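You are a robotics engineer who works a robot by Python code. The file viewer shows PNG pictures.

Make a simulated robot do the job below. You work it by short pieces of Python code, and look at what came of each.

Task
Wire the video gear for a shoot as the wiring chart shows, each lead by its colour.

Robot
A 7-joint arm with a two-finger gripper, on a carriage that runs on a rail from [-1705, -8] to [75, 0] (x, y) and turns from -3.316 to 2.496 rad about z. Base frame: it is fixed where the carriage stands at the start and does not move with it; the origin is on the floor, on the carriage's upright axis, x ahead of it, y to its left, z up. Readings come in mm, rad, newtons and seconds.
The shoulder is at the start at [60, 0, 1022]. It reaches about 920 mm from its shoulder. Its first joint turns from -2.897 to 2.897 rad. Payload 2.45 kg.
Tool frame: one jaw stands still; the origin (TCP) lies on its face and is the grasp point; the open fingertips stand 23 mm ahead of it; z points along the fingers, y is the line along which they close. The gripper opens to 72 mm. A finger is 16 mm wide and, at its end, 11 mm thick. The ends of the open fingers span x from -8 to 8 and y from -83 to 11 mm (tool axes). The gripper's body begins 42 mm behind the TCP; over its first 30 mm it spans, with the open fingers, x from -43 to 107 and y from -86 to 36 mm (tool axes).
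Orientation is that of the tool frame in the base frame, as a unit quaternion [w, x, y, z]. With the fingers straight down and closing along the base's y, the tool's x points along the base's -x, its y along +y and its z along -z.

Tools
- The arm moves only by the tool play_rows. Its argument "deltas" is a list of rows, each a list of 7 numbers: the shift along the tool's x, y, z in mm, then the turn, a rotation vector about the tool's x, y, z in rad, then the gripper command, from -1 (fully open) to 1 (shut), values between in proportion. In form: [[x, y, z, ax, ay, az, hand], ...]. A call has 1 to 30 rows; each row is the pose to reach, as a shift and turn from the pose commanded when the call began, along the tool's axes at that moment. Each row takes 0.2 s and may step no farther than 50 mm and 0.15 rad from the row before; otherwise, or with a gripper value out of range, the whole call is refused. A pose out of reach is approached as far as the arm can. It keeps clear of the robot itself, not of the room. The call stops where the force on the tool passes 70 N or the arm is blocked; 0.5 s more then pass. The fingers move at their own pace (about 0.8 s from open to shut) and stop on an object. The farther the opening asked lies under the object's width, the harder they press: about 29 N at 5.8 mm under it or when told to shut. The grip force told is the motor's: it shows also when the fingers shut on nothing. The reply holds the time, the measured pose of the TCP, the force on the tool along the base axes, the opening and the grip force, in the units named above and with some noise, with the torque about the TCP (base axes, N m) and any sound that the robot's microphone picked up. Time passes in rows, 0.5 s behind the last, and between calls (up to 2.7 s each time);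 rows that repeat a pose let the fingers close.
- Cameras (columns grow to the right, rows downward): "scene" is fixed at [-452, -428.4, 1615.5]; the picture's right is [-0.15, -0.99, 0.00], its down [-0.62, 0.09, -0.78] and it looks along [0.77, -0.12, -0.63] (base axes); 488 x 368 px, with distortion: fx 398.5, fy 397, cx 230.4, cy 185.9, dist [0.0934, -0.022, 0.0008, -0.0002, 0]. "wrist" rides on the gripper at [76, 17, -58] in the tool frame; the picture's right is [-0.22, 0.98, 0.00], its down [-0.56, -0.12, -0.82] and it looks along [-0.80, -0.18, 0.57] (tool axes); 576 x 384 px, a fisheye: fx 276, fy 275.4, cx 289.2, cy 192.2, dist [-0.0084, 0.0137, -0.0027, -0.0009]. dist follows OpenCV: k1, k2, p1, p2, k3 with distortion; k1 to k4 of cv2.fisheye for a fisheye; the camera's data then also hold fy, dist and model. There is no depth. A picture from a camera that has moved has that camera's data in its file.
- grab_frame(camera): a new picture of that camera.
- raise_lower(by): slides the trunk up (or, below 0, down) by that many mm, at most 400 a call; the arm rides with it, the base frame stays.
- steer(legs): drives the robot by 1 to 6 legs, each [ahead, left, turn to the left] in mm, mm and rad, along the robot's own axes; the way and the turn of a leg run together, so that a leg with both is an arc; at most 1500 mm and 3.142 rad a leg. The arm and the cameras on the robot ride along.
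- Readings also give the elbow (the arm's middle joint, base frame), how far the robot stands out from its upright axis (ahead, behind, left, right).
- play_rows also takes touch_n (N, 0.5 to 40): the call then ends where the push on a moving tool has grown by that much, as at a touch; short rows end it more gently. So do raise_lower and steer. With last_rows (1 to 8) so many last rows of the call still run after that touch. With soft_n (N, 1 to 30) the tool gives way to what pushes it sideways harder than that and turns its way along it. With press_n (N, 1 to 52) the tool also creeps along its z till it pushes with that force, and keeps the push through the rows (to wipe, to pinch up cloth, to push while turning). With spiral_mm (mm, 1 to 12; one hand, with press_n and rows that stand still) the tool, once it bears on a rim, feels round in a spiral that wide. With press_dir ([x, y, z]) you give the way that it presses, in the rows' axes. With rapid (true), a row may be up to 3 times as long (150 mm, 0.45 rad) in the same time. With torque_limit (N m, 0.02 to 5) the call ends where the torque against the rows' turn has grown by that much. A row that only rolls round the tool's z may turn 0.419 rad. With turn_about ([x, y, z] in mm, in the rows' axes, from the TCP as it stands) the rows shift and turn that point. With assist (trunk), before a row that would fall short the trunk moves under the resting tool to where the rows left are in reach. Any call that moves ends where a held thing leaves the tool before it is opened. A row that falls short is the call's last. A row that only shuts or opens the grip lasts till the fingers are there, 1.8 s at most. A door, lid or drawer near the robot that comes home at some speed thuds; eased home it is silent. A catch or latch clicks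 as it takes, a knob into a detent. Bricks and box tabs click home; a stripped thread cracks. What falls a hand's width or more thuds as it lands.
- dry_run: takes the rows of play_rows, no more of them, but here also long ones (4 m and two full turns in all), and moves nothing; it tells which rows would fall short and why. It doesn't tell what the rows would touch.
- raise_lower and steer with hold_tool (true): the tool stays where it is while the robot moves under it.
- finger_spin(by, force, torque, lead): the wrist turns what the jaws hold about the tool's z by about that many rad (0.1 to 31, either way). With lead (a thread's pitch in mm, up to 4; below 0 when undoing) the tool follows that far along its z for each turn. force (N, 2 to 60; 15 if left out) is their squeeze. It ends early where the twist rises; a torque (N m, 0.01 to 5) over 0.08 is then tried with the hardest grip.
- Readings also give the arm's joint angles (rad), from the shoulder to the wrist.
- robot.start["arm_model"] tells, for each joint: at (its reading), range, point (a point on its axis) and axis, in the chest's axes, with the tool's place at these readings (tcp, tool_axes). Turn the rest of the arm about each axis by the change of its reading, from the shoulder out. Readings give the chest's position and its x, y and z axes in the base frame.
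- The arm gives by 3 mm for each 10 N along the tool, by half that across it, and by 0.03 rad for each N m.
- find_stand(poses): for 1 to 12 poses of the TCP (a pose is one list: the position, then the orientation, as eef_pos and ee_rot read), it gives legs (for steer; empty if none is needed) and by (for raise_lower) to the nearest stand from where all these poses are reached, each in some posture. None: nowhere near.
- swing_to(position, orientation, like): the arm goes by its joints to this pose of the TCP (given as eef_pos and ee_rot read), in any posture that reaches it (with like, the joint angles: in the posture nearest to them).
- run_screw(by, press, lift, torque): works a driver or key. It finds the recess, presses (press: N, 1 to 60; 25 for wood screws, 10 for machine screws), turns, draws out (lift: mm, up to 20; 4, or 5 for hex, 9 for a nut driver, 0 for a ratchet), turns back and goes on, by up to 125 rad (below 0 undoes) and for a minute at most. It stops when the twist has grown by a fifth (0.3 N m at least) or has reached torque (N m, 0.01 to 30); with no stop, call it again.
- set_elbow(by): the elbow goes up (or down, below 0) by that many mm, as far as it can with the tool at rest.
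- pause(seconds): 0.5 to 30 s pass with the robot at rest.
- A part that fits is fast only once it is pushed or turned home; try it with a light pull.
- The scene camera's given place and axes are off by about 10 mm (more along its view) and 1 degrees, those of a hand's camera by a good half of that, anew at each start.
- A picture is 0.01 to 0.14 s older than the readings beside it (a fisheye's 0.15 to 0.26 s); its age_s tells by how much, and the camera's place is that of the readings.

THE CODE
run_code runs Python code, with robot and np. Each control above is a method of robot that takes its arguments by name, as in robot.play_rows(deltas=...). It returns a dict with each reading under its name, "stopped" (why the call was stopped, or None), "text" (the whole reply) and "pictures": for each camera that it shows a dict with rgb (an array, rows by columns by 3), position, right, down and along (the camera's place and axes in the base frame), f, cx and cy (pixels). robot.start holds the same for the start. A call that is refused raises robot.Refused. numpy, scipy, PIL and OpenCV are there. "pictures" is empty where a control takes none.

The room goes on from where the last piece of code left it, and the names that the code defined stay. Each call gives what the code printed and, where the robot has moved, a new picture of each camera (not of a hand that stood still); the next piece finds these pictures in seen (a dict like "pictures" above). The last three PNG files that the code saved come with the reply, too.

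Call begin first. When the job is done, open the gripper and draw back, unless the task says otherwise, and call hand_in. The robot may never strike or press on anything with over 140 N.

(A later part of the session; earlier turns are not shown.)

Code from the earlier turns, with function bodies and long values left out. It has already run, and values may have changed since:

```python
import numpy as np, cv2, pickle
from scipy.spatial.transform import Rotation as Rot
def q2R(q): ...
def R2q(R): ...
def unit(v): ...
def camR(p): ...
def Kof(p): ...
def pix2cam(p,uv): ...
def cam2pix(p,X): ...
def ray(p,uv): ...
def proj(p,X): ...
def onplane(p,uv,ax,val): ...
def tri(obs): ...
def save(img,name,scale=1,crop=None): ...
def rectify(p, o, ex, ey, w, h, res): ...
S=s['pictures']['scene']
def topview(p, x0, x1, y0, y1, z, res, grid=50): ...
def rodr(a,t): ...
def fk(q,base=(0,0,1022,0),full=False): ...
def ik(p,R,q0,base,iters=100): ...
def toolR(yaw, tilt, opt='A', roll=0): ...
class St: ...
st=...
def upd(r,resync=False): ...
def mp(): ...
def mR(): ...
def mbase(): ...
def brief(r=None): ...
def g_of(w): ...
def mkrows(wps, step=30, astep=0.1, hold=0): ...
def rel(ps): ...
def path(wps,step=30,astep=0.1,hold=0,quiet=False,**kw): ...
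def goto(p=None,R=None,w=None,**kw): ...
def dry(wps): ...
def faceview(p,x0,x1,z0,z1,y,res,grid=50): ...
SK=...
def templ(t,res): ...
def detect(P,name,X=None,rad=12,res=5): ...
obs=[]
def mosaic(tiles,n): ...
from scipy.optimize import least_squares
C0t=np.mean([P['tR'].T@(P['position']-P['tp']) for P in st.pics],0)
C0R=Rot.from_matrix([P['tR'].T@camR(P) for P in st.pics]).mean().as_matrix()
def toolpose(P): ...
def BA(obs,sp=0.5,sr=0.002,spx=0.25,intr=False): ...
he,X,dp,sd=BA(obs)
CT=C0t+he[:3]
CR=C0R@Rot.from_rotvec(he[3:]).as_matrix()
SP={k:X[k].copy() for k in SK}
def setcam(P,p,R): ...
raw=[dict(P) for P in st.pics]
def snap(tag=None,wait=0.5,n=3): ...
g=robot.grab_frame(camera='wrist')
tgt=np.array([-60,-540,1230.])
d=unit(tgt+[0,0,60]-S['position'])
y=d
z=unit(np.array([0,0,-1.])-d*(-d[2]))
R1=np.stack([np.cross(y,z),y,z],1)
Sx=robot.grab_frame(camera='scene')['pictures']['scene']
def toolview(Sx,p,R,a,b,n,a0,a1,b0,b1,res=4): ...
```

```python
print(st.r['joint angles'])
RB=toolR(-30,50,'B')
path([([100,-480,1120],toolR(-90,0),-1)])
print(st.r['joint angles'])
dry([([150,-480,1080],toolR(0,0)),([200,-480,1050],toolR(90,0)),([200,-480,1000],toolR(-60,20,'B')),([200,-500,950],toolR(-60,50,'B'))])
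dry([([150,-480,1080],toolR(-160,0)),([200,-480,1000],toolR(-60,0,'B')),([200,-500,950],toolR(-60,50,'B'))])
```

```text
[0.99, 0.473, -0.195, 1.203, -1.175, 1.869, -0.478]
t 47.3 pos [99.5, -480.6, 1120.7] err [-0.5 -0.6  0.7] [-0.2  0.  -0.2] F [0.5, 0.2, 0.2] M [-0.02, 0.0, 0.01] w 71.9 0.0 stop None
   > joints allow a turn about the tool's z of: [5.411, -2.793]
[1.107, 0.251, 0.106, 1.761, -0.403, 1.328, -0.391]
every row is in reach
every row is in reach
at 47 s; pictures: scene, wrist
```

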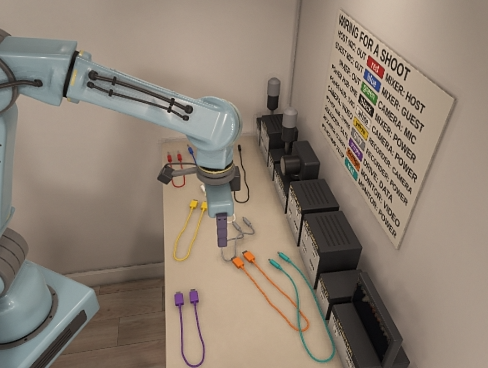

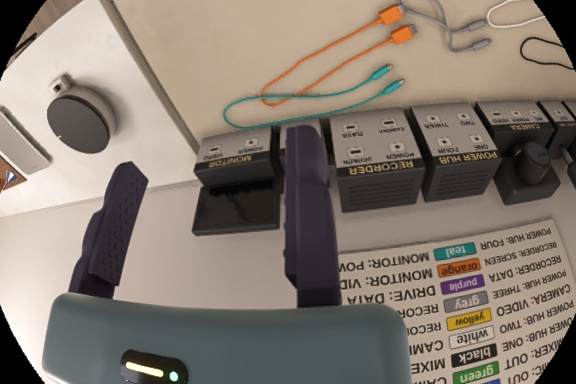

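```python
b=mbase(); print(b)
print('fk err',fk(st.r['joint angles'],b)[0]-mp())
for P in st.pics[3:]: print(np.round(fk(P['q'],[74,0.5,1021.9,-0.6])[0]-P['tp2'],1),end=' ')
print()
for j4 in [0.035,0.1,0.15,0.2,0.25,0.3,0.4,0.5]:
    q=np.array([0,1,0,j4,0,0,0]); p,R,pts,axs=fk(q,(0,0,0,0),True); print(j4,np.linalg.norm(pts[5]-pts[1]),np.degrees(np.arccos(axs[4]@R[:,2])))
def ikj3(p,R,q0,base,j3=0,iters=150):
    q=np.array(q0,float); q[2]=j3; idx=[0,1,3,4,5,6]
    for it in range(iters):
        pp,RR,pts,axs=fk(q,base,True)
        e=np.r_[(np.array(p)-pp)/300,Rot.from_matrix(R@RR.T).as_rotvec()]
        if np.linalg.norm(e)<1e-4:
            q[4:]=(q[4:]+np.pi)%(2*np.pi)-np.pi; return q,True
        J=np.r_[np.cross(axs,pp-pts).T/300,axs.T][:,idx]
        dq=J.T@np.linalg.solve(J@J.T+1e-3*np.eye(6),e); m=np.abs(dq).max()
        if m>0.3: dq*=0.3/m
        q[idx]+=dq; q[3]=max(q[3],0.25)
    return q,False
def sols(p,R,base):
    out=[]
    for w in [(1.5,1,1.5),(-1.5,1,-1.5),(1.5,-1,1.5),(-1.5,-1,-1.5),(0,1,3),(0,-1,3),(3,1,0),(3,-1,0)]:
        q,ok=ikj3(p,R,[0.3,0.8,0,1.3,*w],base)
        if ok and not any(np.abs(q-o).max()<0.05 for o in out): out.append(q)
    return out
for nm,p,R in [('pick purple',[130,-400,822],toolR(0,50,'B')),('pick mid',[400,-520,822],toolR(0,50,'B')),('pick 600',[620,-450,822],toolR(0,50,'B')),('mid -45',[400,-560,900],toolR(-45,50,'B')),('ins -90',[-90,-680,850],toolR(-90,50,'B')),('ins 150',[150,-680,850],toolR(-90,50,'B')),('ins 420',[420,-680,850],toolR(-90,50,'B')),('ins 516',[516,-680,850],toolR(-90,50,'B')),('ins 594',[590,-680,850],toolR(-90,50,'B',30)),('ins 674',[670,-680,850],toolR(-90,50,'B',50))]:
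    print(nm,np.round(R[:,2],2),sols(p,R,[75,0,980,-0.75]))
```

```text
[72.0, 0.7, 1021.0, np.float64(-0.599485511667765)]
fk err [-0.23  0.11 -0.98]
[ 0.8 -0.8 -0.4] [2.5 0.2 0.8] [2.4 0.1 0.6] [ 2.1  0.3 -0.6] [ 2.   0.2 -0.4] [ 2.1  0.2 -0.2] [ 2.1 -0.4  1.1] [2.3 0.3 0.4] [1.8 0.1 1. ] [ 2.4 -0.1  1. ] [1.9 0.3 1.1] [ 2.6 -0.3  0.9] [1.6 0.2 0.7] 
code16:7: RuntimeWarning: invalid value encountered in arccos
  q=np.array([0,1,0,j4,0,0,0]); p,R,pts,axs=fk(q,(0,0,0,0),True); print(j4,np.linalg.norm(pts[5]-pts[1]),np.degrees(np.arccos(axs[4]@R[:,2])))
0.035 731.1464045942788 nan
0.1 732.8420864073945 nan
0.15 733.6263499855096 nan
0.2 733.9577632551362 nan
0.25 733.8361114509034 nan
0.3 733.2614734050899 nan
0.4 730.755021611997 nan
0.5 726.4449065374114 nan
pick purple [ 0.77  0.   -0.64] [array([ 1.16,  0.74,  0.  ,  2.27,  0.84,  1.08, -0.14]), array([ 1.16,  0.74,  0.  ,  2.27, -1.72, -1.08, -2.7 ])]
pick mid [ 0.77  0.   -0.64] [array([0.53, 0.85, 0.  , 1.86, 1.22, 0.97, 0.31]), array([ 0.53,  0.85,  0.  ,  1.86, -1.41, -0.97, -2.32])]
pick 600 [ 0.77  0.   -0.64] [array([0.1 , 0.92, 0.  , 1.68, 1.56, 0.72, 0.54]), array([ 0.1 ,  0.92,  0.  ,  1.68, -1.21, -0.72, -2.23])]
mid -45 [ 0.54 -0.54 -0.64] [array([0.41, 0.63, 0.  , 2.01, 2.3 , 0.51, 0.29]), array([ 0.41,  0.63,  0.  ,  2.01, -0.59, -0.51, -2.59])]
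ins -90 [ 0.   -0.77 -0.64] [array([1.22, 0.86, 0.  , 1.7 , 2.14, 0.45, 0.48]), array([ 1.22,  0.86,  0.  ,  1.7 , -0.78, -0.45, -2.44])]
ins 150 [ 0.   -0.77 -0.64] [array([ 0.76,  0.8 ,  0.  ,  1.86, -3.13,  0.46, -0.19]), array([ 0.76,  0.8 ,  0.  ,  1.86,  0.24, -0.46, -3.1 ])]
ins 420 [ 0.   -0.77 -0.64] [array([ 0.28,  0.93,  0.  ,  1.52, -1.94,  0.49, -1.06]), array([ 0.28,  0.93,  0.  ,  1.52,  1.45, -0.49,  2.33])]
ins 516 [ 0.   -0.77 -0.64] [array([ 0.15,  1.04,  0.  ,  1.25,  1.9 , -0.59,  1.99]), array([ 0.15,  1.04,  0.  ,  1.25, -1.54,  0.59, -1.45])]
ins 594 [ 0.32 -0.77 -0.56] [array([ 0.13,  1.09,  0.  ,  1.19, -2.03,  0.3 , -0.44]), array([ 0.13,  1.09,  0.  ,  1.19,  1.26, -0.3 ,  2.86])]
ins 674 [ 0.49 -0.77 -0.41] [array([ 0.08,  1.22,  0.  ,  0.97, -2.51,  0.28,  0.31]), array([ 0.08,  1.22,  0.  ,  0.97,  0.78, -0.28, -2.69])]
at 47 s; pictures: none, as the robot has not moved
```

```python
ZT=801.5
path([([150,-480,1050],toolR(-180,0),-1),([150,-470,900],toolR(0,45,'B'),-1)])
print(st.r['joint angles'])
Pa=snap('t1')
goto([260,-590,880],toolR(0,45,'B')); Pb=snap('t2')
goto([480,-500,880],toolR(-10,45,'B')); Pc=snap('t3')
print(st.r['joint angles'])
save(topview(Pa,-50,300,-550,-340,ZT+6,4,25),'a.png')
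save(topview(Pb,100,450,-720,-480,ZT+6,4,25),'b.png')
save(topview(Pc,330,680,-620,-380,ZT+6,4,25),'c.png')
```

```text
t 52.6 pos [148.9, -472.3, 899.7] err [-1.1 -2.3 -0.3] [-0.  -0.3 -0. ] F [-0.1, 1.0, -0.2] M [-0.01, 0.0, 0.0] w 71.9 0.0 stop None
   > joints allow a turn about the tool's z of: [4.014, -5.061]
[1.414, 0.709, 0.283, 2.051, 0.623, 0.941, 0.367]
t 54.8 pos [259.6, -589.2, 881.5] err [-0.4  0.8  1.5] [-0.1 -0.2 -0.1] F [0.6, 0.0, -0.2] M [-0.01, -0.02, 0.01] w 71.9 0.1 stop None
   > joints allow a turn about the tool's z of: [3.491, -4.887]
t 57.3 pos [479.3, -501.7, 879.6] err [-0.7 -1.7 -0.4] [ 0.1 -0.1  0.2] F [-0.1, -0.4, -0.5] M [-0.04, -0.02, 0.02] w 71.9 0.0 stop None
   > joints allow a turn about the tool's z of: [2.443, -6.283]
[0.855, 0.869, 0.517, 1.862, 1.391, 0.307, 0.637]
at 58 s; pictures: scene, wrist, a.png, b.png, c.png
```

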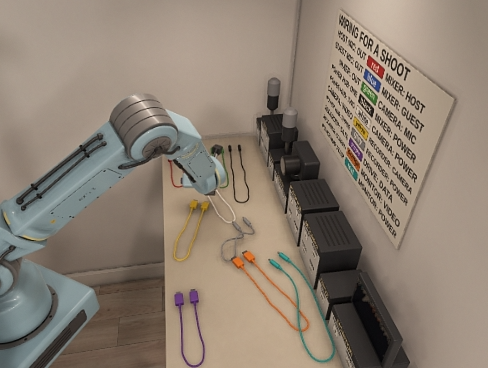

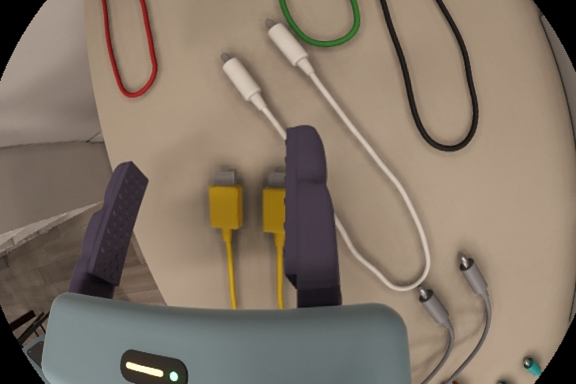

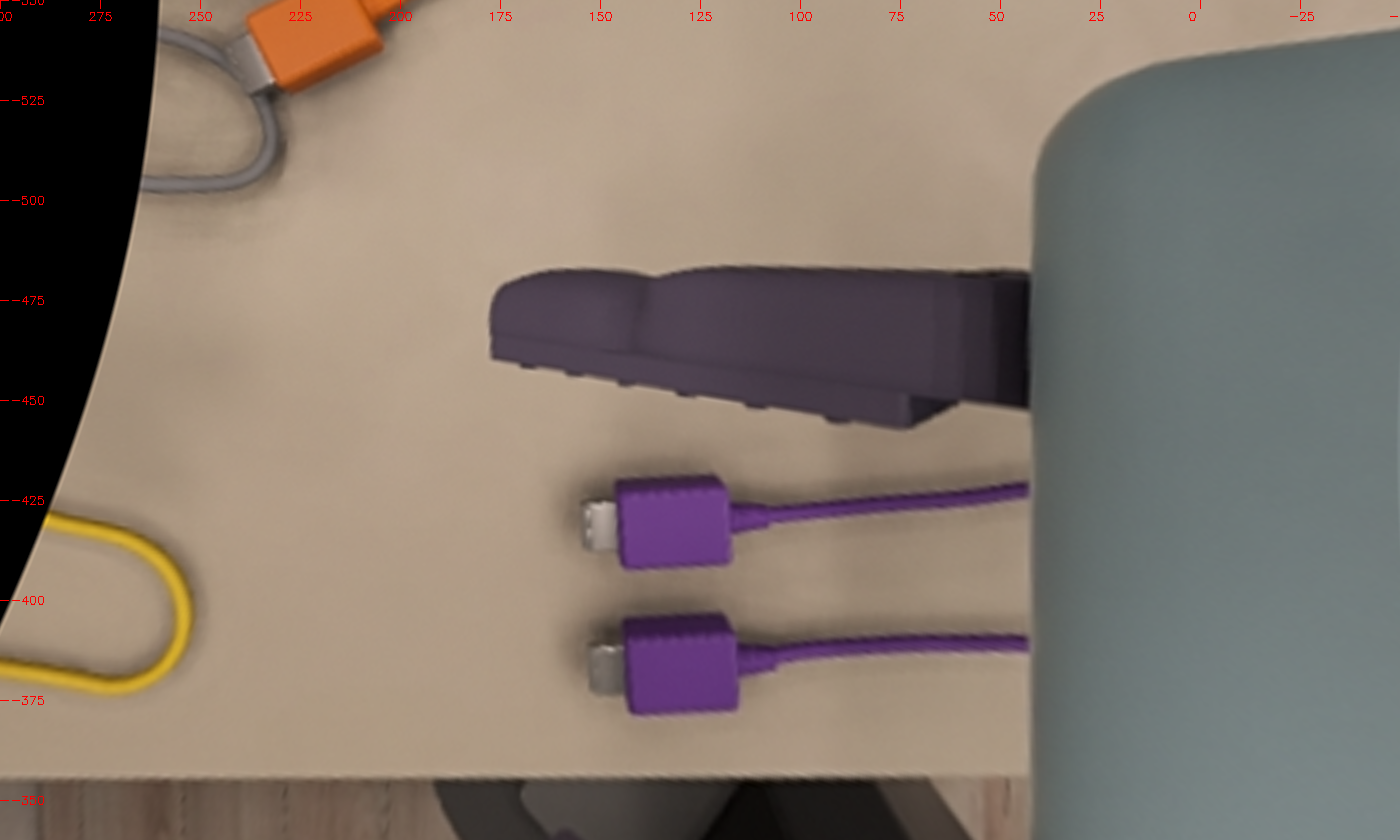

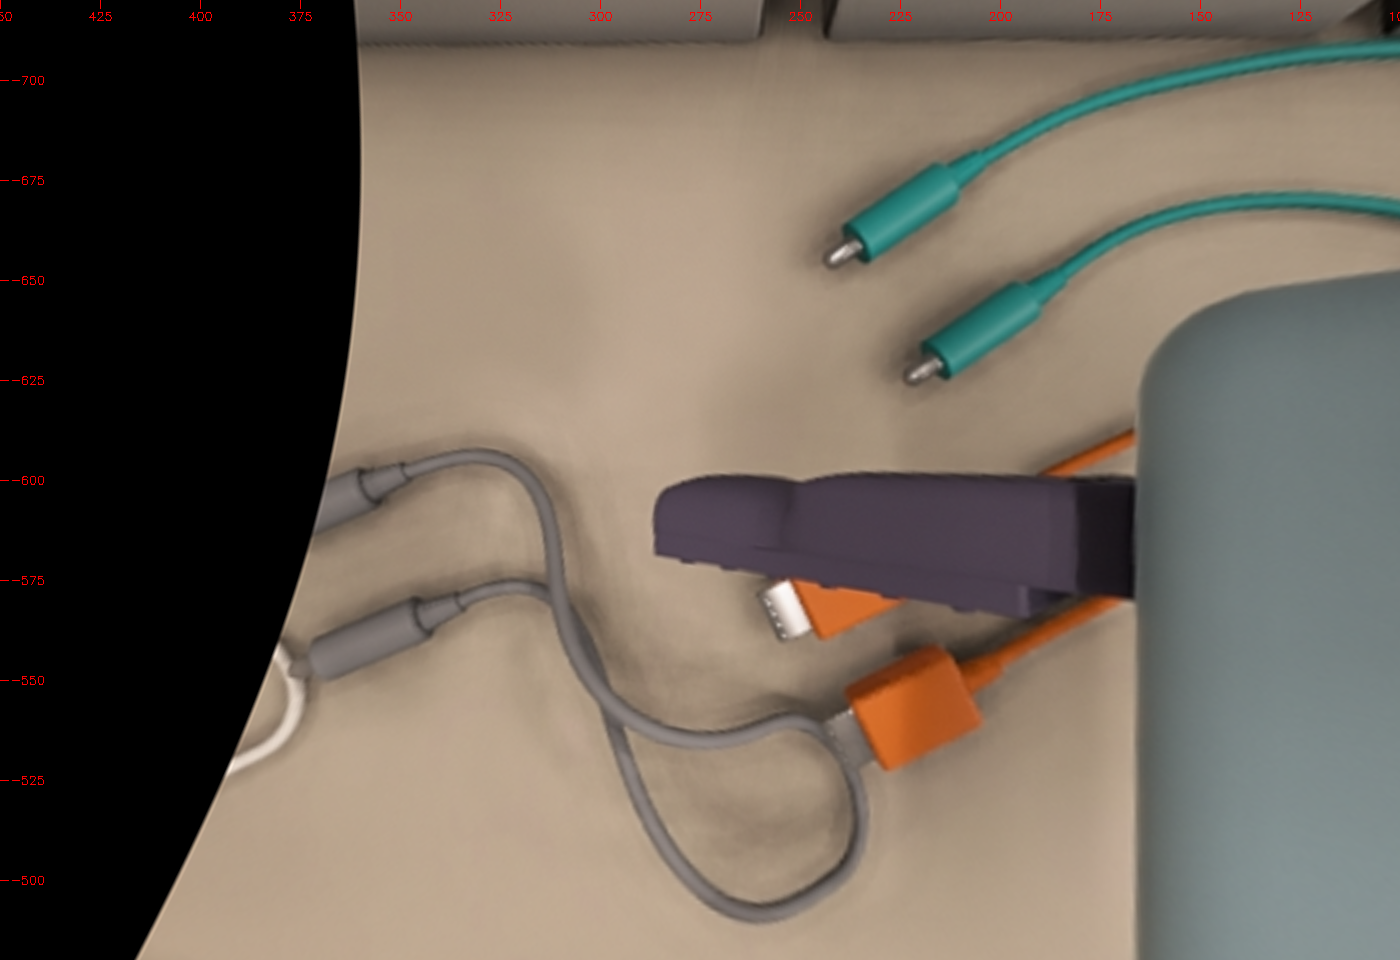

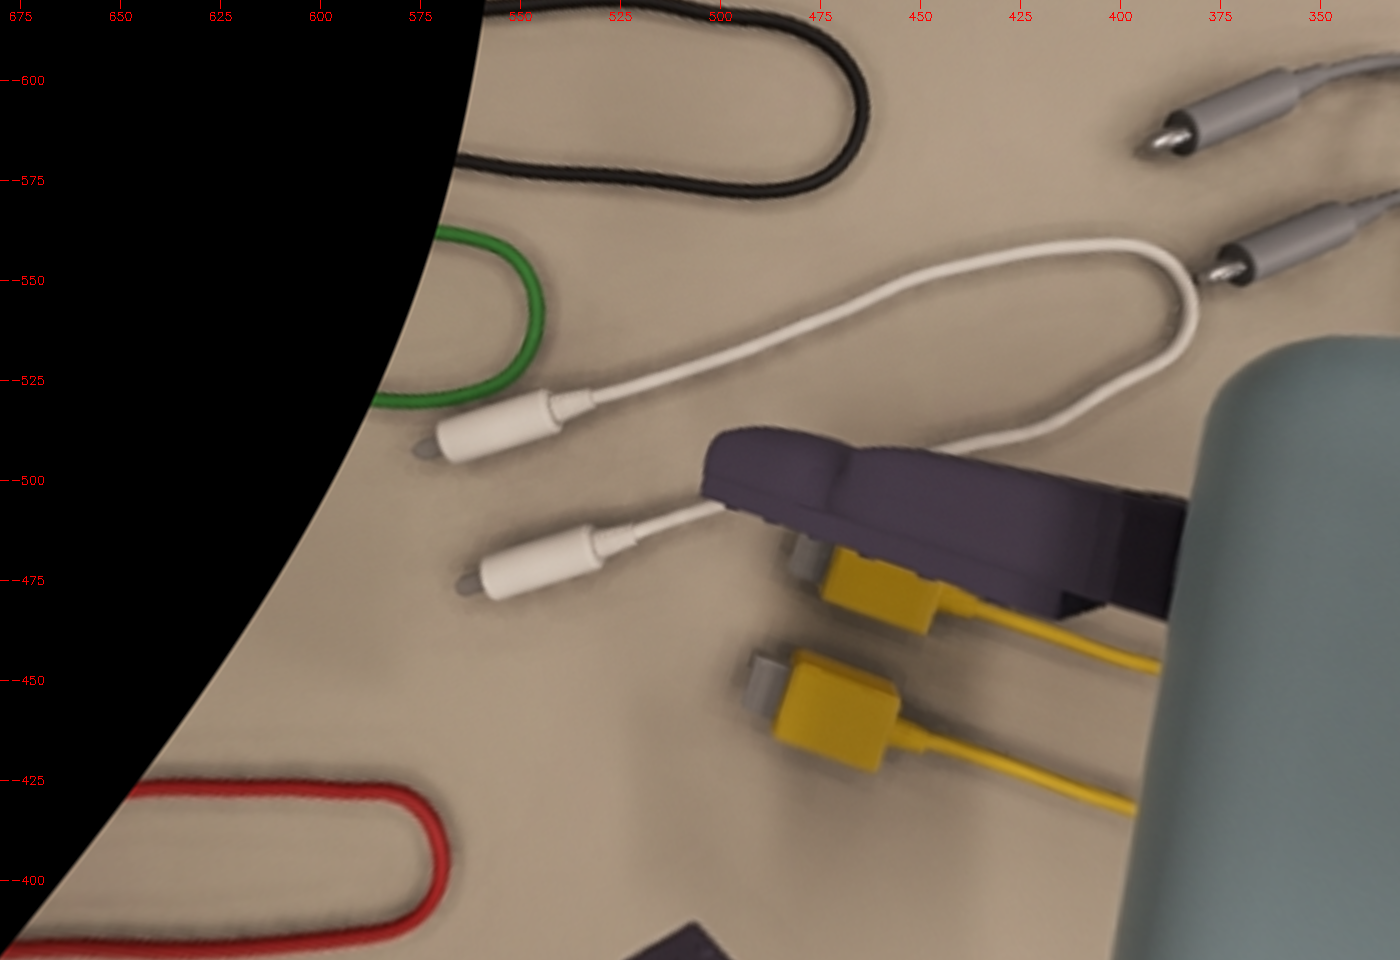

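```python
goto([700,-430,880],toolR(-10,50,'B')); Pd=snap('t4')
print(st.r['joint angles'])
goto([750,-500,880],toolR(-25,60,'B')); Pe=snap('t5')
print(st.r['joint angles'])
save(topview(Pd,550,860,-560,-340,ZT+6,4,25),'a.png')
save(topview(Pe,600,880,-680,-380,ZT+6,4,25),'b.png')
```

```text
t 59.8 pos [698.1, -430.7, 880.3] err [-1.9 -0.7  0.3] [0.1 0.1 0. ] F [-0.6, -0.1, 0.9] M [-0.02, 0.01, -0.03] w 71.9 0.2 stop None
   > joints allow a turn about the tool's z of: [3.491, -3.84]
[0.389, 0.995, 0.466, 1.545, 1.967, 0.166, 0.44]
t 61.5 pos [747.8, -502.0, 883.1] err [-2.2 -2.   3.1] [-0.2 -0.3  0. ] F [-0.1, -1.1, -0.5] M [0.02, 0.0, 0.01] w 71.9 0.0 stop None
   > joints allow a turn about the tool's z of: [3.316, -4.887]
[0.129, 1.082, 0.068, 1.295, 2.391, 0.375, 0.351]
at 62 s; pictures: scene, wrist, a.png, b.png
```

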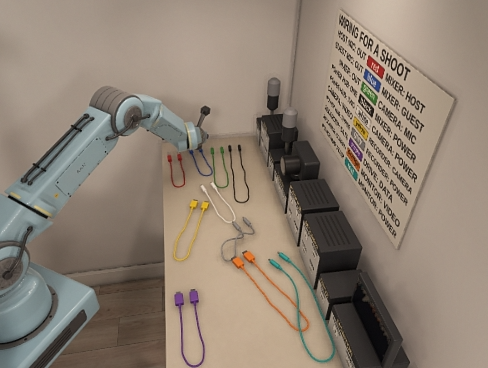

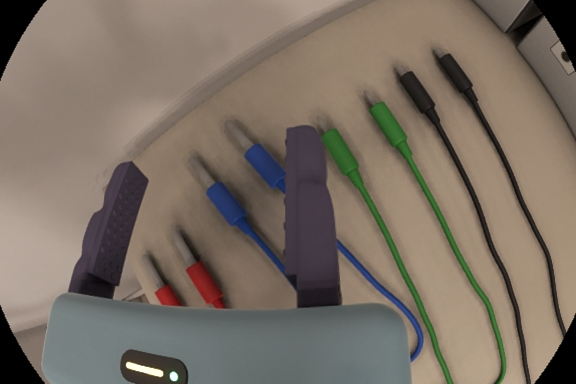

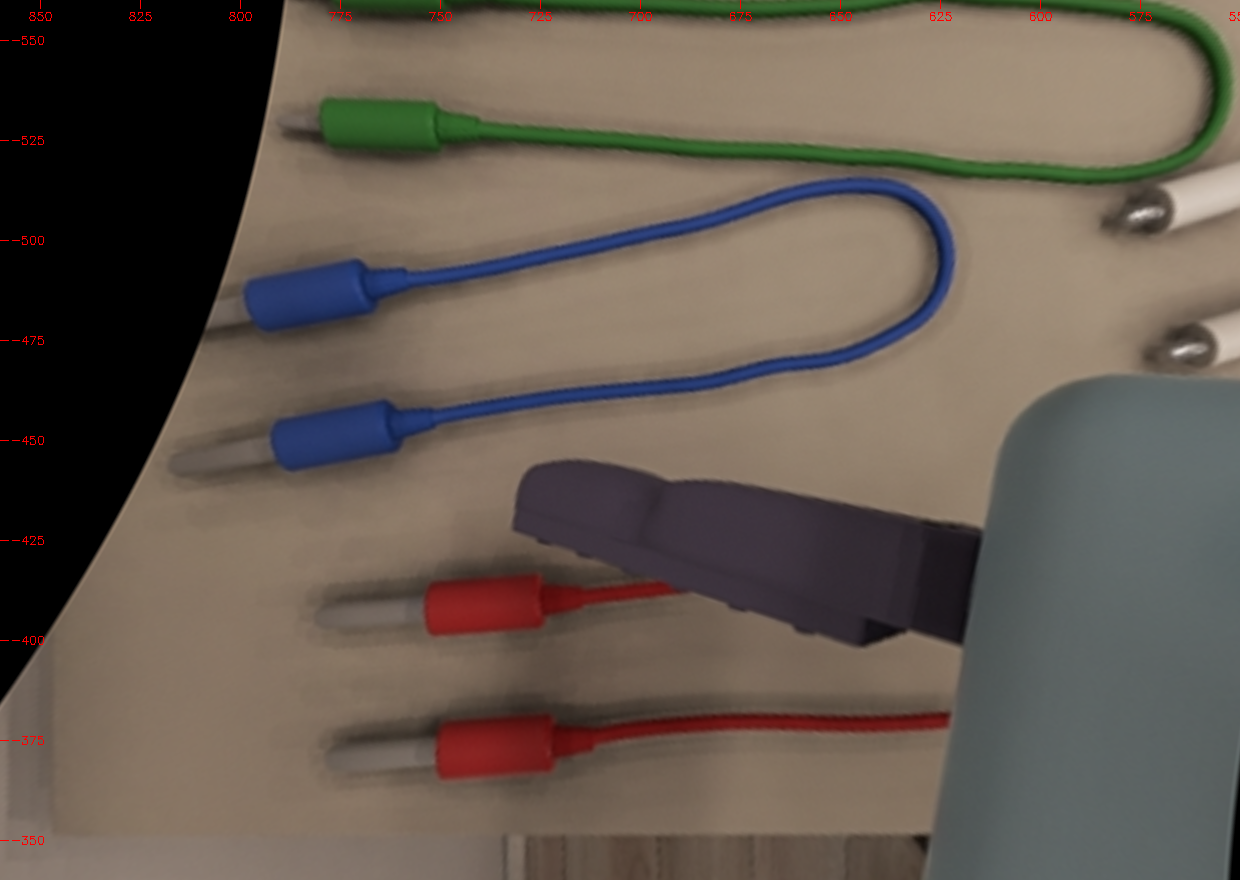

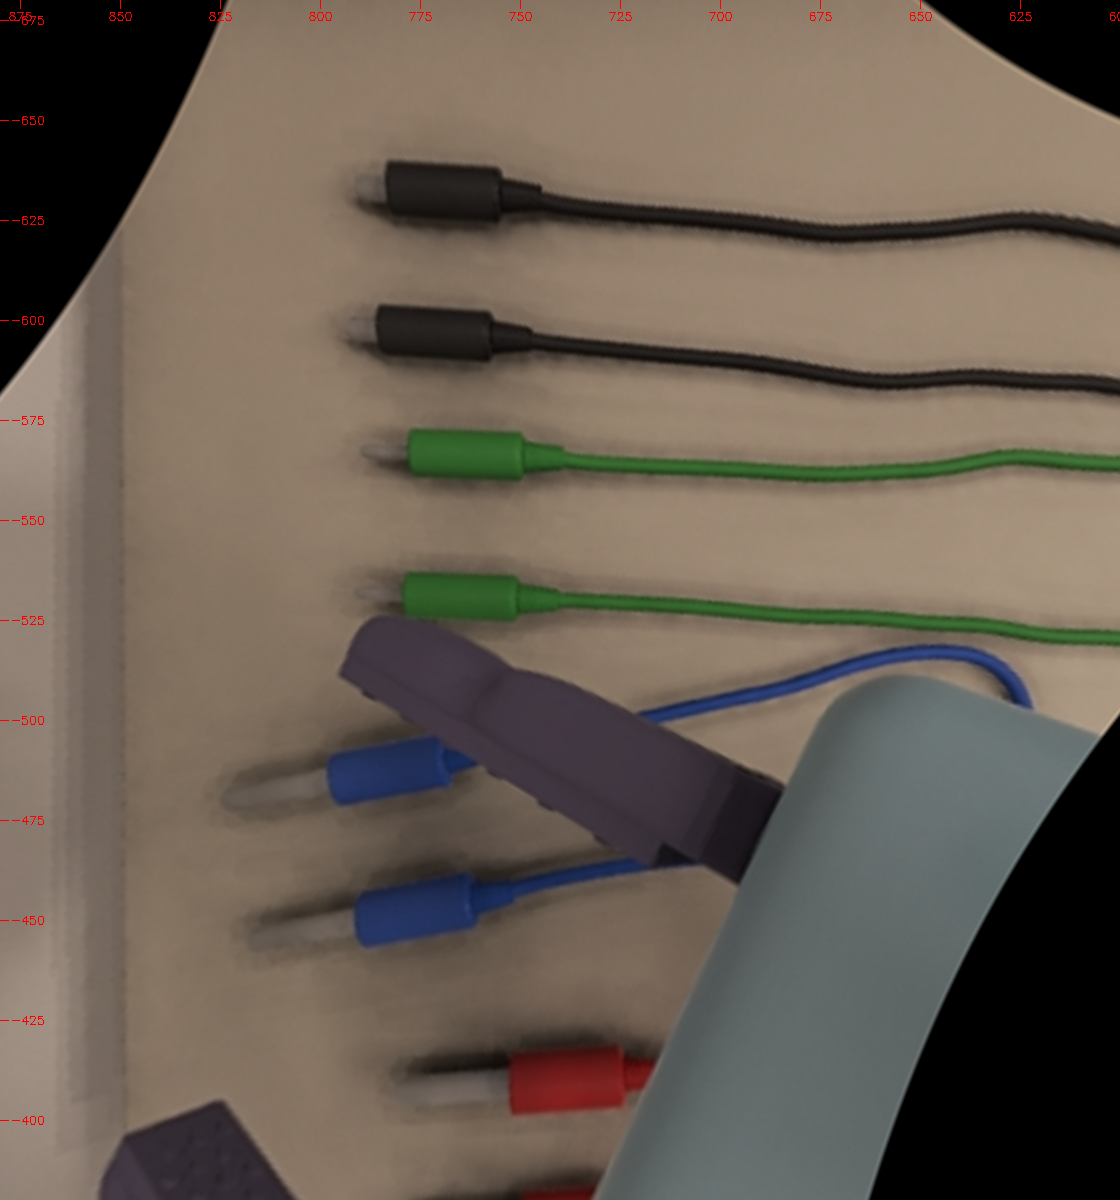

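```python
wp=[([600,-450,930],toolR(0,45,'B'),-1),([250,-450,930],toolR(0,20,'B'),-1),([170,-445,900],toolR(0,-20,'B'),-1),([160,-445,845],toolR(0,-20,'B'),-1)]
d=dry([(p,R) for p,R,g in wp])
if 'every row' in d['text']:
    path(wp); Pf=snap('front',n=6); print(st.r['joint angles'])
    def zoom(P,X,half=30,res=12,up=(0,0,1)):
        X=np.array(X,float); d=unit(X-P['position']); ex=unit(np.cross(d,up)); ey=np.cross(d,ex)
        return rectify(P,X-half*ex-half*ey,ex,ey,2*half,2*half,res)
    save(zoom(Pf,[150,-402,808],45,12),'a.png')
```

```text
every row is in reach
t 68.0 pos [158.7, -447.1, 845.4] err [-1.3 -2.1  0.4] [-0.2 -0.2  0.2] F [0.6, -0.5, 0.2] M [-0.01, 0.0, 0.03] w 71.9 0.0 stop None
   > joints allow a turn about the tool's z of: [3.84, -4.189]
[1.377, 0.904, 0.866, 2.14, 2.189, -1.222, 0.134]
at 69 s; pictures: scene, wrist, a.png
```

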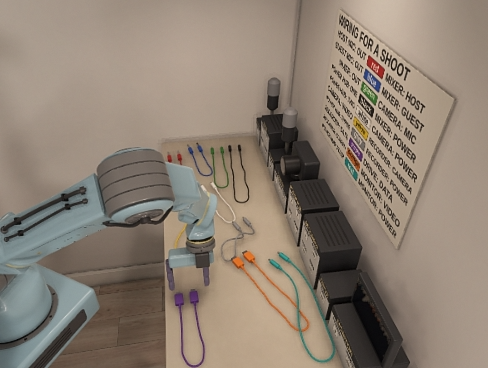

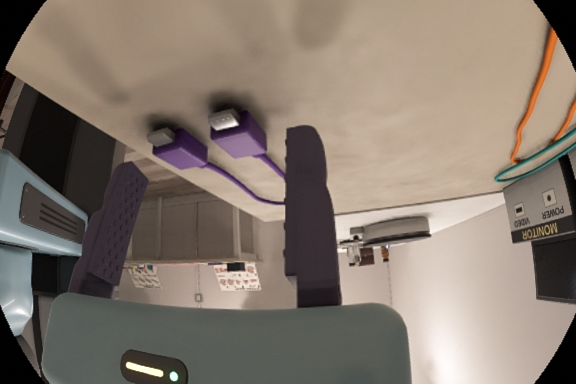

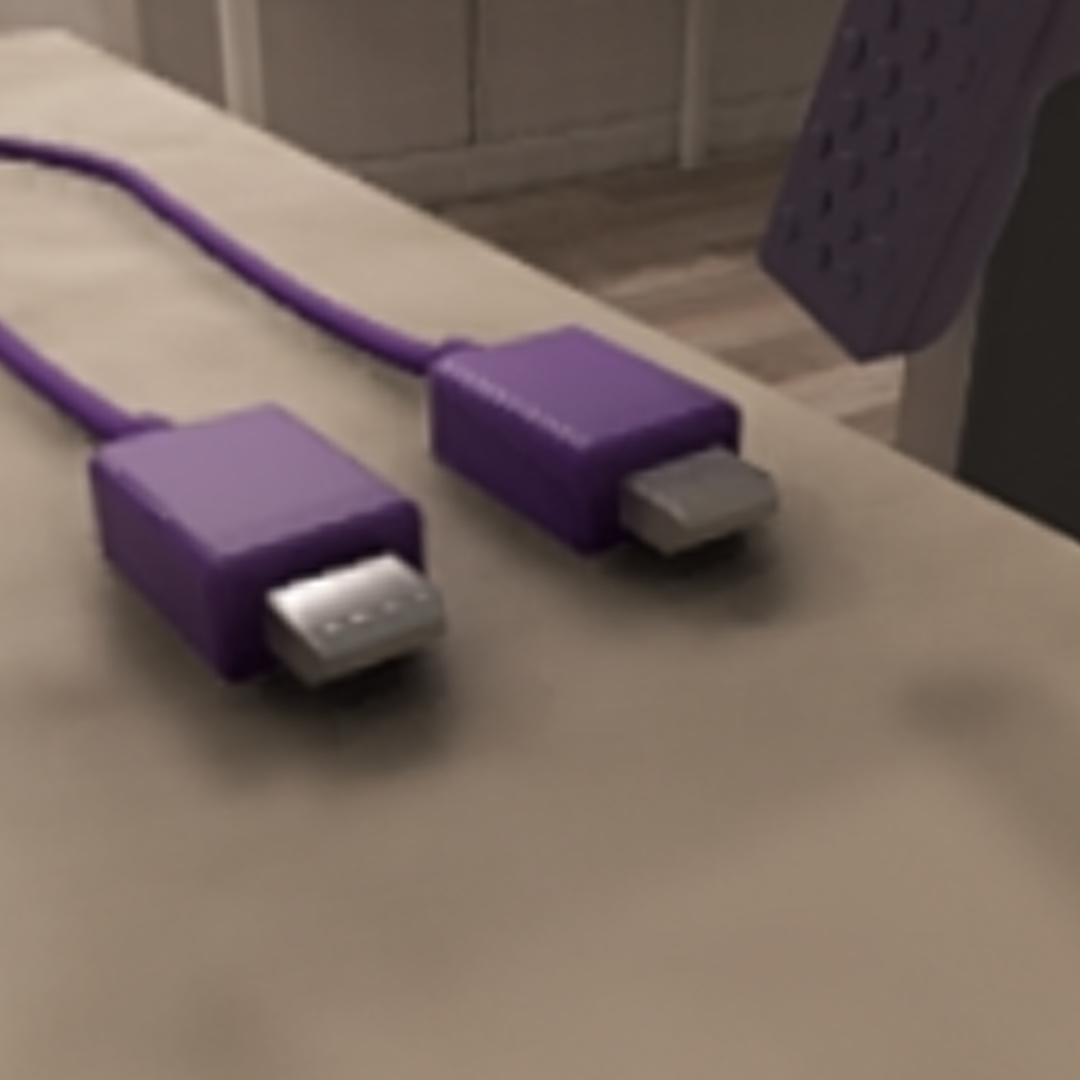

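```python
def zoomray(P,X,half,res,uv,up=(0,0,1)):
    X=np.array(X,float); d=unit(X-P['position']); ex=unit(np.cross(d,up)); ey=np.cross(d,ex)
    Q=X+(uv[0]/res-half)*ex+(uv[1]/res-half)*ey; return proj(P,Q)[0]
def avgpose(n=6):
    ps=[];Rs=[]
    for i in range(n):
        r=upd(robot.pause(seconds=0.5)); ps.append(r['eef_pos']); Rs.append(q2R(r['ee_rot']))
    return np.mean(ps,0),Rot.from_matrix(Rs).mean().as_matrix(),np.std(ps,0),r
goto([150,-500,880],toolR(0,0,'B'))
goto([100,-520,835],w=30)
r=goto([100,-520,815],step=2,touch_n=2)
p,R,sd,r=avgpose(8); print(p,sd,r['ft_force'],R[:,2])
goto(st.p+[0,0,40])
zr=lambda uv: zoomray(Pf,[150,-402,808],45,12,uv)
for zt in [801.5,p[2]-23]:
    a=onplane(Pf,zr((230,686)),2,zt)[0]; b_=onplane(Pf,zr((103,557)),2,zt)[0]
    print('bottom',a,b_,np.linalg.norm(a-b_))
    for h in (11,12,13,14): print(h,[onplane(Pf,zr(uv),2,zt+h)[0] for uv in [(218,560),(427,506),(90,456),(272,400)]])
```

```text
t 69.8 pos [149.3, -502.1, 880.6] err [-0.7 -2.1  0.6] [0.1 0.  0. ] F [-0.5, -0.1, 0.3] M [-0.01, 0.04, 0.0] w 71.9 0.1 stop None
   > joints allow a turn about the tool's z of: [3.84, -3.84]
t 70.8 pos [98.6, -521.0, 835.0] err [-1.4 -1.   0. ] [-0.  -0.3  0.1] F [0.0, -0.6, -0.5] M [-0.03, -0.03, 0.02] w 29.8 0.0 stop None
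   > joints allow a turn about the tool's z of: [4.014, -3.665]
t 72.8 pos [98.1, -521.9, 823.1] err [0. 0. 0.] [0. 0. 0.] F [0.3, -0.1, -0.3] M [-0.01, -0.03, 0.01] w 29.8 0.1 stop stopped in row 8: the force on the tool changed by as much as was asked; the commanded pose now lies on the row's line, as far along as the tool got
   > joints allow a turn about the tool's z of: [4.014, -3.665]
   > stopped in row 8: the force on the tool changed by as much as was asked; the commanded pose now lies on the row's line, as far along as the tool got
[  98.  -521.8  823.1] [0. 0. 0.] [0.2, -0.6, 0.5] [ 0.01  0.   -1.  ]
t 77.7 pos [98.8, -519.6, 863.6] err [0.7 2.3 0.5] [0. 0. 0.] F [0.1, 0.7, 0.4] M [0.0, -0.04, 0.01] w 29.8 0.1 stop None
   > joints allow a turn about the tool's z of: [4.014, -3.665]
bottom [ 146.92 -428.97  801.5 ] [ 121.28 -430.44  801.5 ] 25.682270292638048
11 [array([ 146.43, -428.61,  812.5 ]), array([ 147.2 , -411.02,  812.5 ]), array([ 123.35, -430.76,  812.5 ]), array([ 120.69, -412.65,  812.5 ])]
12 [array([ 148.16, -429.21,  813.5 ]), array([ 148.92, -411.94,  813.5 ]), array([ 125.48, -431.33,  813.5 ]), array([ 122.87, -413.53,  813.5 ])]
13 [array([ 149.88, -429.82,  814.5 ]), array([ 150.63, -412.85,  814.5 ]), array([ 127.61, -431.9 ,  814.5 ]), array([ 125.05, -414.42,  814.5 ])]
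14 [array([ 151.61, -430.43,  815.5 ]), array([ 152.35, -413.77,  815.5 ]), array([ 129.75, -432.47,  815.5 ]), array([ 127.23, -415.31,  815.5 ])]
bottom [ 144.9  -428.27  800.1 ] [ 118.73 -429.76  800.1 ] 26.21043299366873
11 [array([ 144.01, -427.75,  811.1 ]), array([ 144.81, -409.74,  811.1 ]), array([ 120.37, -429.96,  811.1 ]), array([ 117.64, -411.41,  811.1 ])]
12 [array([ 145.74, -428.36,  812.1 ]), array([ 146.52, -410.65,  812.1 ]), array([ 122.5 , -430.53,  812.1 ]), array([ 119.82, -412.29,  812.1 ])]
13 [array([ 147.46, -428.97,  813.1 ]), array([ 148.23, -411.57,  813.1 ]), array([ 124.63, -431.1 ,  813.1 ]), array([ 122.  , -413.18,  813.1 ])]
14 [array([ 149.19, -429.58,  814.1 ]), array([ 149.95, -412.49,  814.1 ]), array([ 126.76, -431.67,  814.1 ]), array([ 124.18, -414.07,  814.1 ])]
at 78 s; pictures: scene, wrist
```

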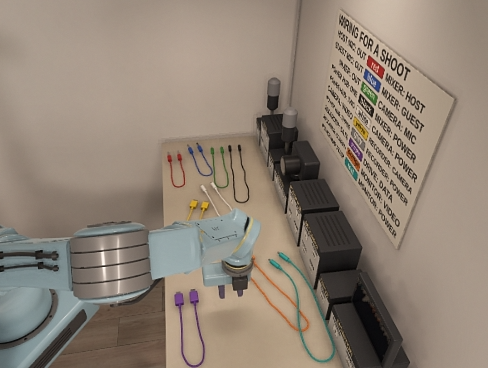

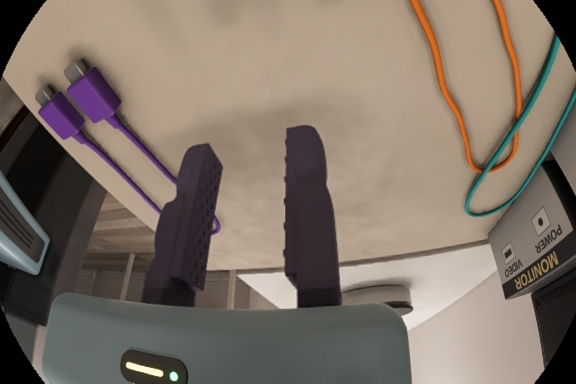

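```python
for i in range(4):
    r=upd(robot.pause(seconds=0.5)); P=robot.grab_frame(camera='wrist')['pictures']['wrist']; R=camR(P)@C0R.T
    print(r['eef_pos'],r['ee_rot'],r['joint angles'],r['chest position'],'cam->',P['position']-R@C0t, 'fk',fk(r['joint angles'],mbase())[0])
for i in range(4):
    r=goto(hold=1,quiet=True); P=r['pictures'].get('wrist'); 
    print(r['eef_pos'],r['ee_rot'],r['joint angles'],r['chest position'],'cam->',None if P is None else P['position']-camR(P)@C0R.T@C0t)
```

```text
[98.6, -519.4, 863.5] [0.0, 1.0, 0.001, 0.003] [1.709, 1.028, 1.058, 1.911, 2.313, -1.127, -0.375] [71.2, 0.5, 1022.6] cam-> [  98.   -520.07  863.64] fk [  98.37 -521.14  863.65]
[98.6, -519.3, 863.4] [0.0, 1.0, 0.001, 0.003] [1.709, 1.028, 1.058, 1.911, 2.313, -1.127, -0.375] [71.2, 0.5, 1022.6] cam-> [  98.   -520.06  863.63] fk [  98.37 -521.14  863.65]
[98.6, -519.3, 863.4] [0.0, 1.0, 0.001, 0.003] [1.709, 1.028, 1.058, 1.911, 2.313, -1.127, -0.375] [71.2, 0.5, 1022.6] cam-> [  98.   -520.07  863.63] fk [  98.37 -521.14  863.65]
[98.6, -519.4, 863.4] [0.0, 1.0, 0.001, 0.003] [1.709, 1.028, 1.058, 1.911, 2.313, -1.127, -0.375] [71.2, 0.5, 1022.6] cam-> [  98.   -520.07  863.63] fk [  98.37 -521.14  863.65]
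[98.6, -519.4, 863.4] [0.0, 1.0, 0.001, 0.003] [1.709, 1.028, 1.058, 1.911, 2.313, -1.127, -0.375] [71.2, 0.5, 1022.6] cam-> None
[98.6, -519.4, 863.4] [0.0, 1.0, 0.001, 0.003] [1.709, 1.028, 1.058, 1.911, 2.313, -1.127, -0.375] [71.2, 0.5, 1022.6] cam-> None
[98.6, -519.4, 863.4] [0.0, 1.0, 0.001, 0.003] [1.709, 1.028, 1.058, 1.911, 2.313, -1.127, -0.375] [71.2, 0.5, 1022.6] cam-> None
[98.6, -519.3, 863.4] [0.0, 1.0, 0.001, 0.003] [1.709, 1.028, 1.058, 1.911, 2.313, -1.127, -0.375] [71.2, 0.5, 1022.6] cam-> None
at 82 s; pictures: scene, wrist
```

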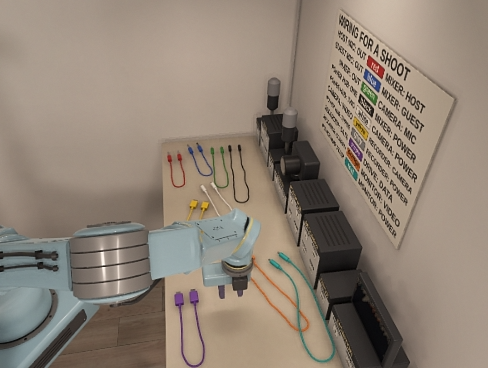

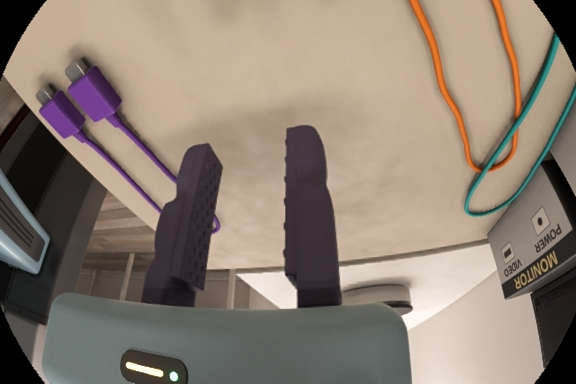

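```python
def face_y(x): return np.interp(x,[-91,813],[-715.0,-710.1])
def ncc(a,b):
    a=a.astype(float).mean(2);b=b.astype(float).mean(2);a-=a.mean();b-=b.mean();return (a*b).sum()/np.sqrt((a*a).sum()*(b*b).sum())
for name,ids in [('HUB_TWO',(8,11,12)),('REC_DATA',(10,11,14)),('CAM_POWER',(6,8,10)),('GUEST_OUT',(4,6,8))]:
    X0=SP[name]; best=[]
    for dy in np.arange(-4,3,0.25):
        ims=[rectify(st.pics[i],[X0[0]+14,X0[1]+dy,865],[-1,0,0],[0,0,-1],28,14,4) for i in ids]
        best.append((ncc(ims[0],ims[1])+ncc(ims[1],ims[2])+ncc(ims[0],ims[2]),dy))
    sc,dy=max(best); zs=[]
    for i in ids:
        g=rectify(st.pics[i],[X0[0]+14,X0[1]+dy,812],[-1,0,0],[0,0,-1],28,20,10).astype(float).mean((1,2))
        zs.append(812-(np.argmin(g)+.5)/10)
    print(name,round(sc,2),dy,zs)
ims=[rectify(st.pics[i],[SP['REC_DATA'][0]+25,SP['REC_DATA'][1]-1,870],[-1,0,0],[0,0,-1],50,80,8) for i in (11,14,15)]
save(np.hstack(ims),'a.png')
# the video camera's lens
print(tri([(st.pics[1],(574-228/2.5,384-325/2.5)),(st.pics[4],(574-1334/2.5,384-327/2.5))]))
```

```text
HUB_TWO 2.93 -0.25 [np.float64(802.05), np.float64(802.15), np.float64(802.15)]
REC_DATA 2.86 -0.25 [np.float64(802.25), np.float64(802.25), np.float64(801.95)]
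CAM_POWER 2.89 -0.25 [np.float64(802.05), np.float64(802.05), np.float64(802.15)]
GUEST_OUT 1.22 -0.25 [np.float64(802.25), np.float64(802.25), np.float64(802.05)]
(array([ 457.29, -714.68,  937.26]), [array([-0.1, -0.5]), array([0. , 0.6])])
at 82 s; pictures: a.png
```

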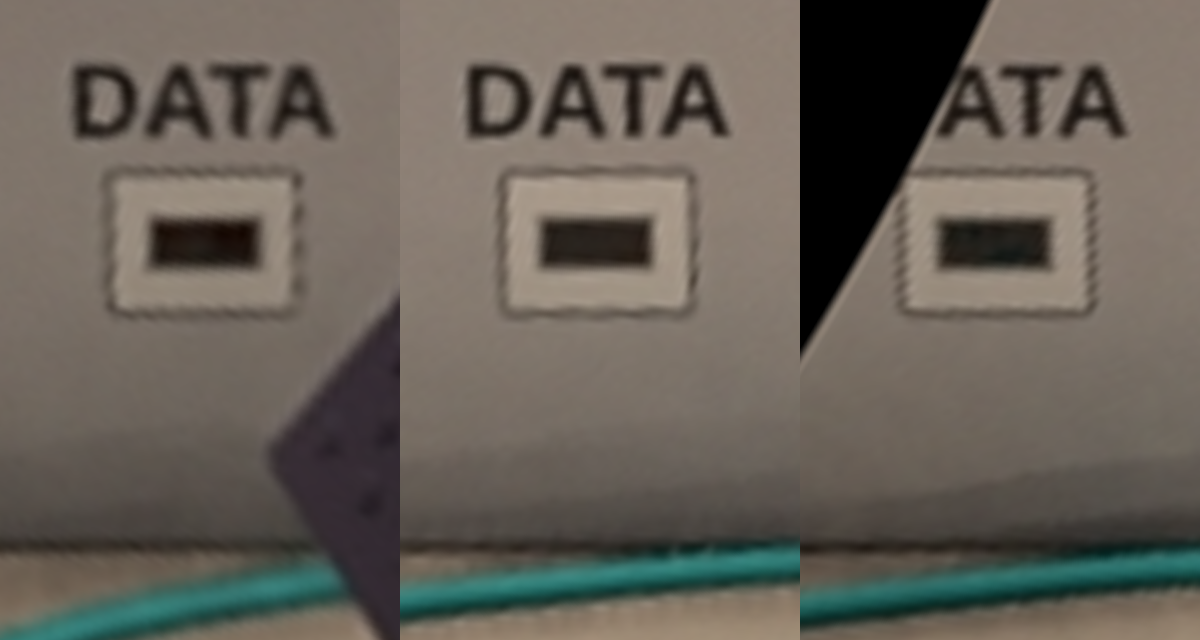

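```python
ZT=801.0
st.base=[72.0,0.6,1021.9,-0.5995]; st.bias=[]
for P,Q in zip(st.pics[2:],raw[2:]+st.pics[len(raw):]):
    st.bias.append(P['tp']-fk(P['q'],st.base)[0])
print(np.mean(st.bias,0),np.std(st.bias,0))
def newbase():
    st.base=mbase(); st.bias=[]
def fuse(r,P=None):
    pf,Rf=fk(r['joint angles'],st.base); ps=[np.array(r['eef_pos'])]; Rs=[q2R(r['ee_rot'])]
    if P is not None:
        R=camR(P)@C0R.T; ps.append(P['position']-R@C0t); Rs.append(R)
    pm=np.mean(ps,0); d=pm-pf
    if not st.bias or np.abs(d-st.bias[-1]).max()>0.15: st.bias.append(d)
    b=np.mean(st.bias[-25:],0)
    w=0.6 if len(ps)==2 else 0.75
    return w*(pf+b)+(1-w)*pm, Rot.from_matrix(Rs+[Rf]).mean().as_matrix()
def snap(tag=None,wait=0.5,n=3):
    r=upd(robot.pause(seconds=wait)); ims=[]
    for i in range(n):
        P=dict(robot.grab_frame(camera='wrist')['pictures']['wrist']); ims.append(P['rgb'].astype(np.float32))
    P['rgb']=np.clip(np.mean(ims,0)+.5,0,255).astype(np.uint8)
    P['tp'],P['tR']=fuse(r,P); P['cp']=st.p.copy(); P['cR']=st.R.copy(); P['tag']=tag; P['q']=r['joint angles']; P['w']=r['gripper_width']
    setcam(P,P['tp'],P['tR']); P['id']=len(st.pics); st.pics.append(P); return P
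def sync(P=None):
    # the tracked command is set to the fused measured pose
    if P is None: st.p,st.R=fuse(st.r)
    else: st.p,st.R=P['tp2'].copy(),P['tR2'].copy()
def go(wps,check=True,**kw):
    wps=[(np.array(w[0],float),w[1],st.grip if len(w)<3 else g_of(w[2])) for w in wps]
    if check:
        d=robot.dry_run(deltas=rel(wps))
        if 'every row is in reach' not in d['text']:
            print('NOT IN REACH:',d['text']); raise RuntimeError('reach')
    return path(wps,**kw)
sync()
r=upd(robot.set_elbow(by=100)); print(r['joint angles'],r['elbow'])
go([([130,-480,920],toolR(0,45,'B'))]); print(st.r['joint angles'],st.r['elbow'])
go([([150,-560,930],toolR(-45,50,'B')),([150,-620,900],toolR(-90,55,'B'))]); print(st.r['joint angles'],st.r['elbow'])
P=snap('calB'); save(faceview(P,0,350,780,950,-714,4),'a.png')
```

```text
[-0.3  -0.03 -0.45] [0.86 0.76 0.77]
[1.377, 0.771, 0.499, 1.913, 2.714, -0.71, -0.899] [17.5, -323.5, 1292.7]
t 85.5 pos [131.7, -480.2, 920.7] err [ 1.7 -0.2  0.7] [-0.3  0.3 -0.2] F [-0.5, 0.2, 0.3] M [-0.01, -0.01, 0.01] w 29.8 0.1 stop None
   > joints allow a turn about the tool's z of: [4.014, -2.967]
[2.065, 1.269, 1.381, 2.005, 2.73, -0.901, -0.876] [-206.7, -242.7, 1138.1]
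t 89.2 pos [148.9, -621.8, 900.6] err [-1.1 -1.8  0.6] [-0.2  0.1 -0. ] F [-0.2, -1.1, 0.6] M [-0.02, -0.01, 0.01] w 29.8 0.1 stop None
   > joints allow a turn about the tool's z of: [2.793, -4.712]
[0.677, 0.757, -0.298, 2.084, 2.855, 0.742, 0.091] [198.8, -327.0, 1293.6]
at 90 s; pictures: scene, wrist, a.png
```

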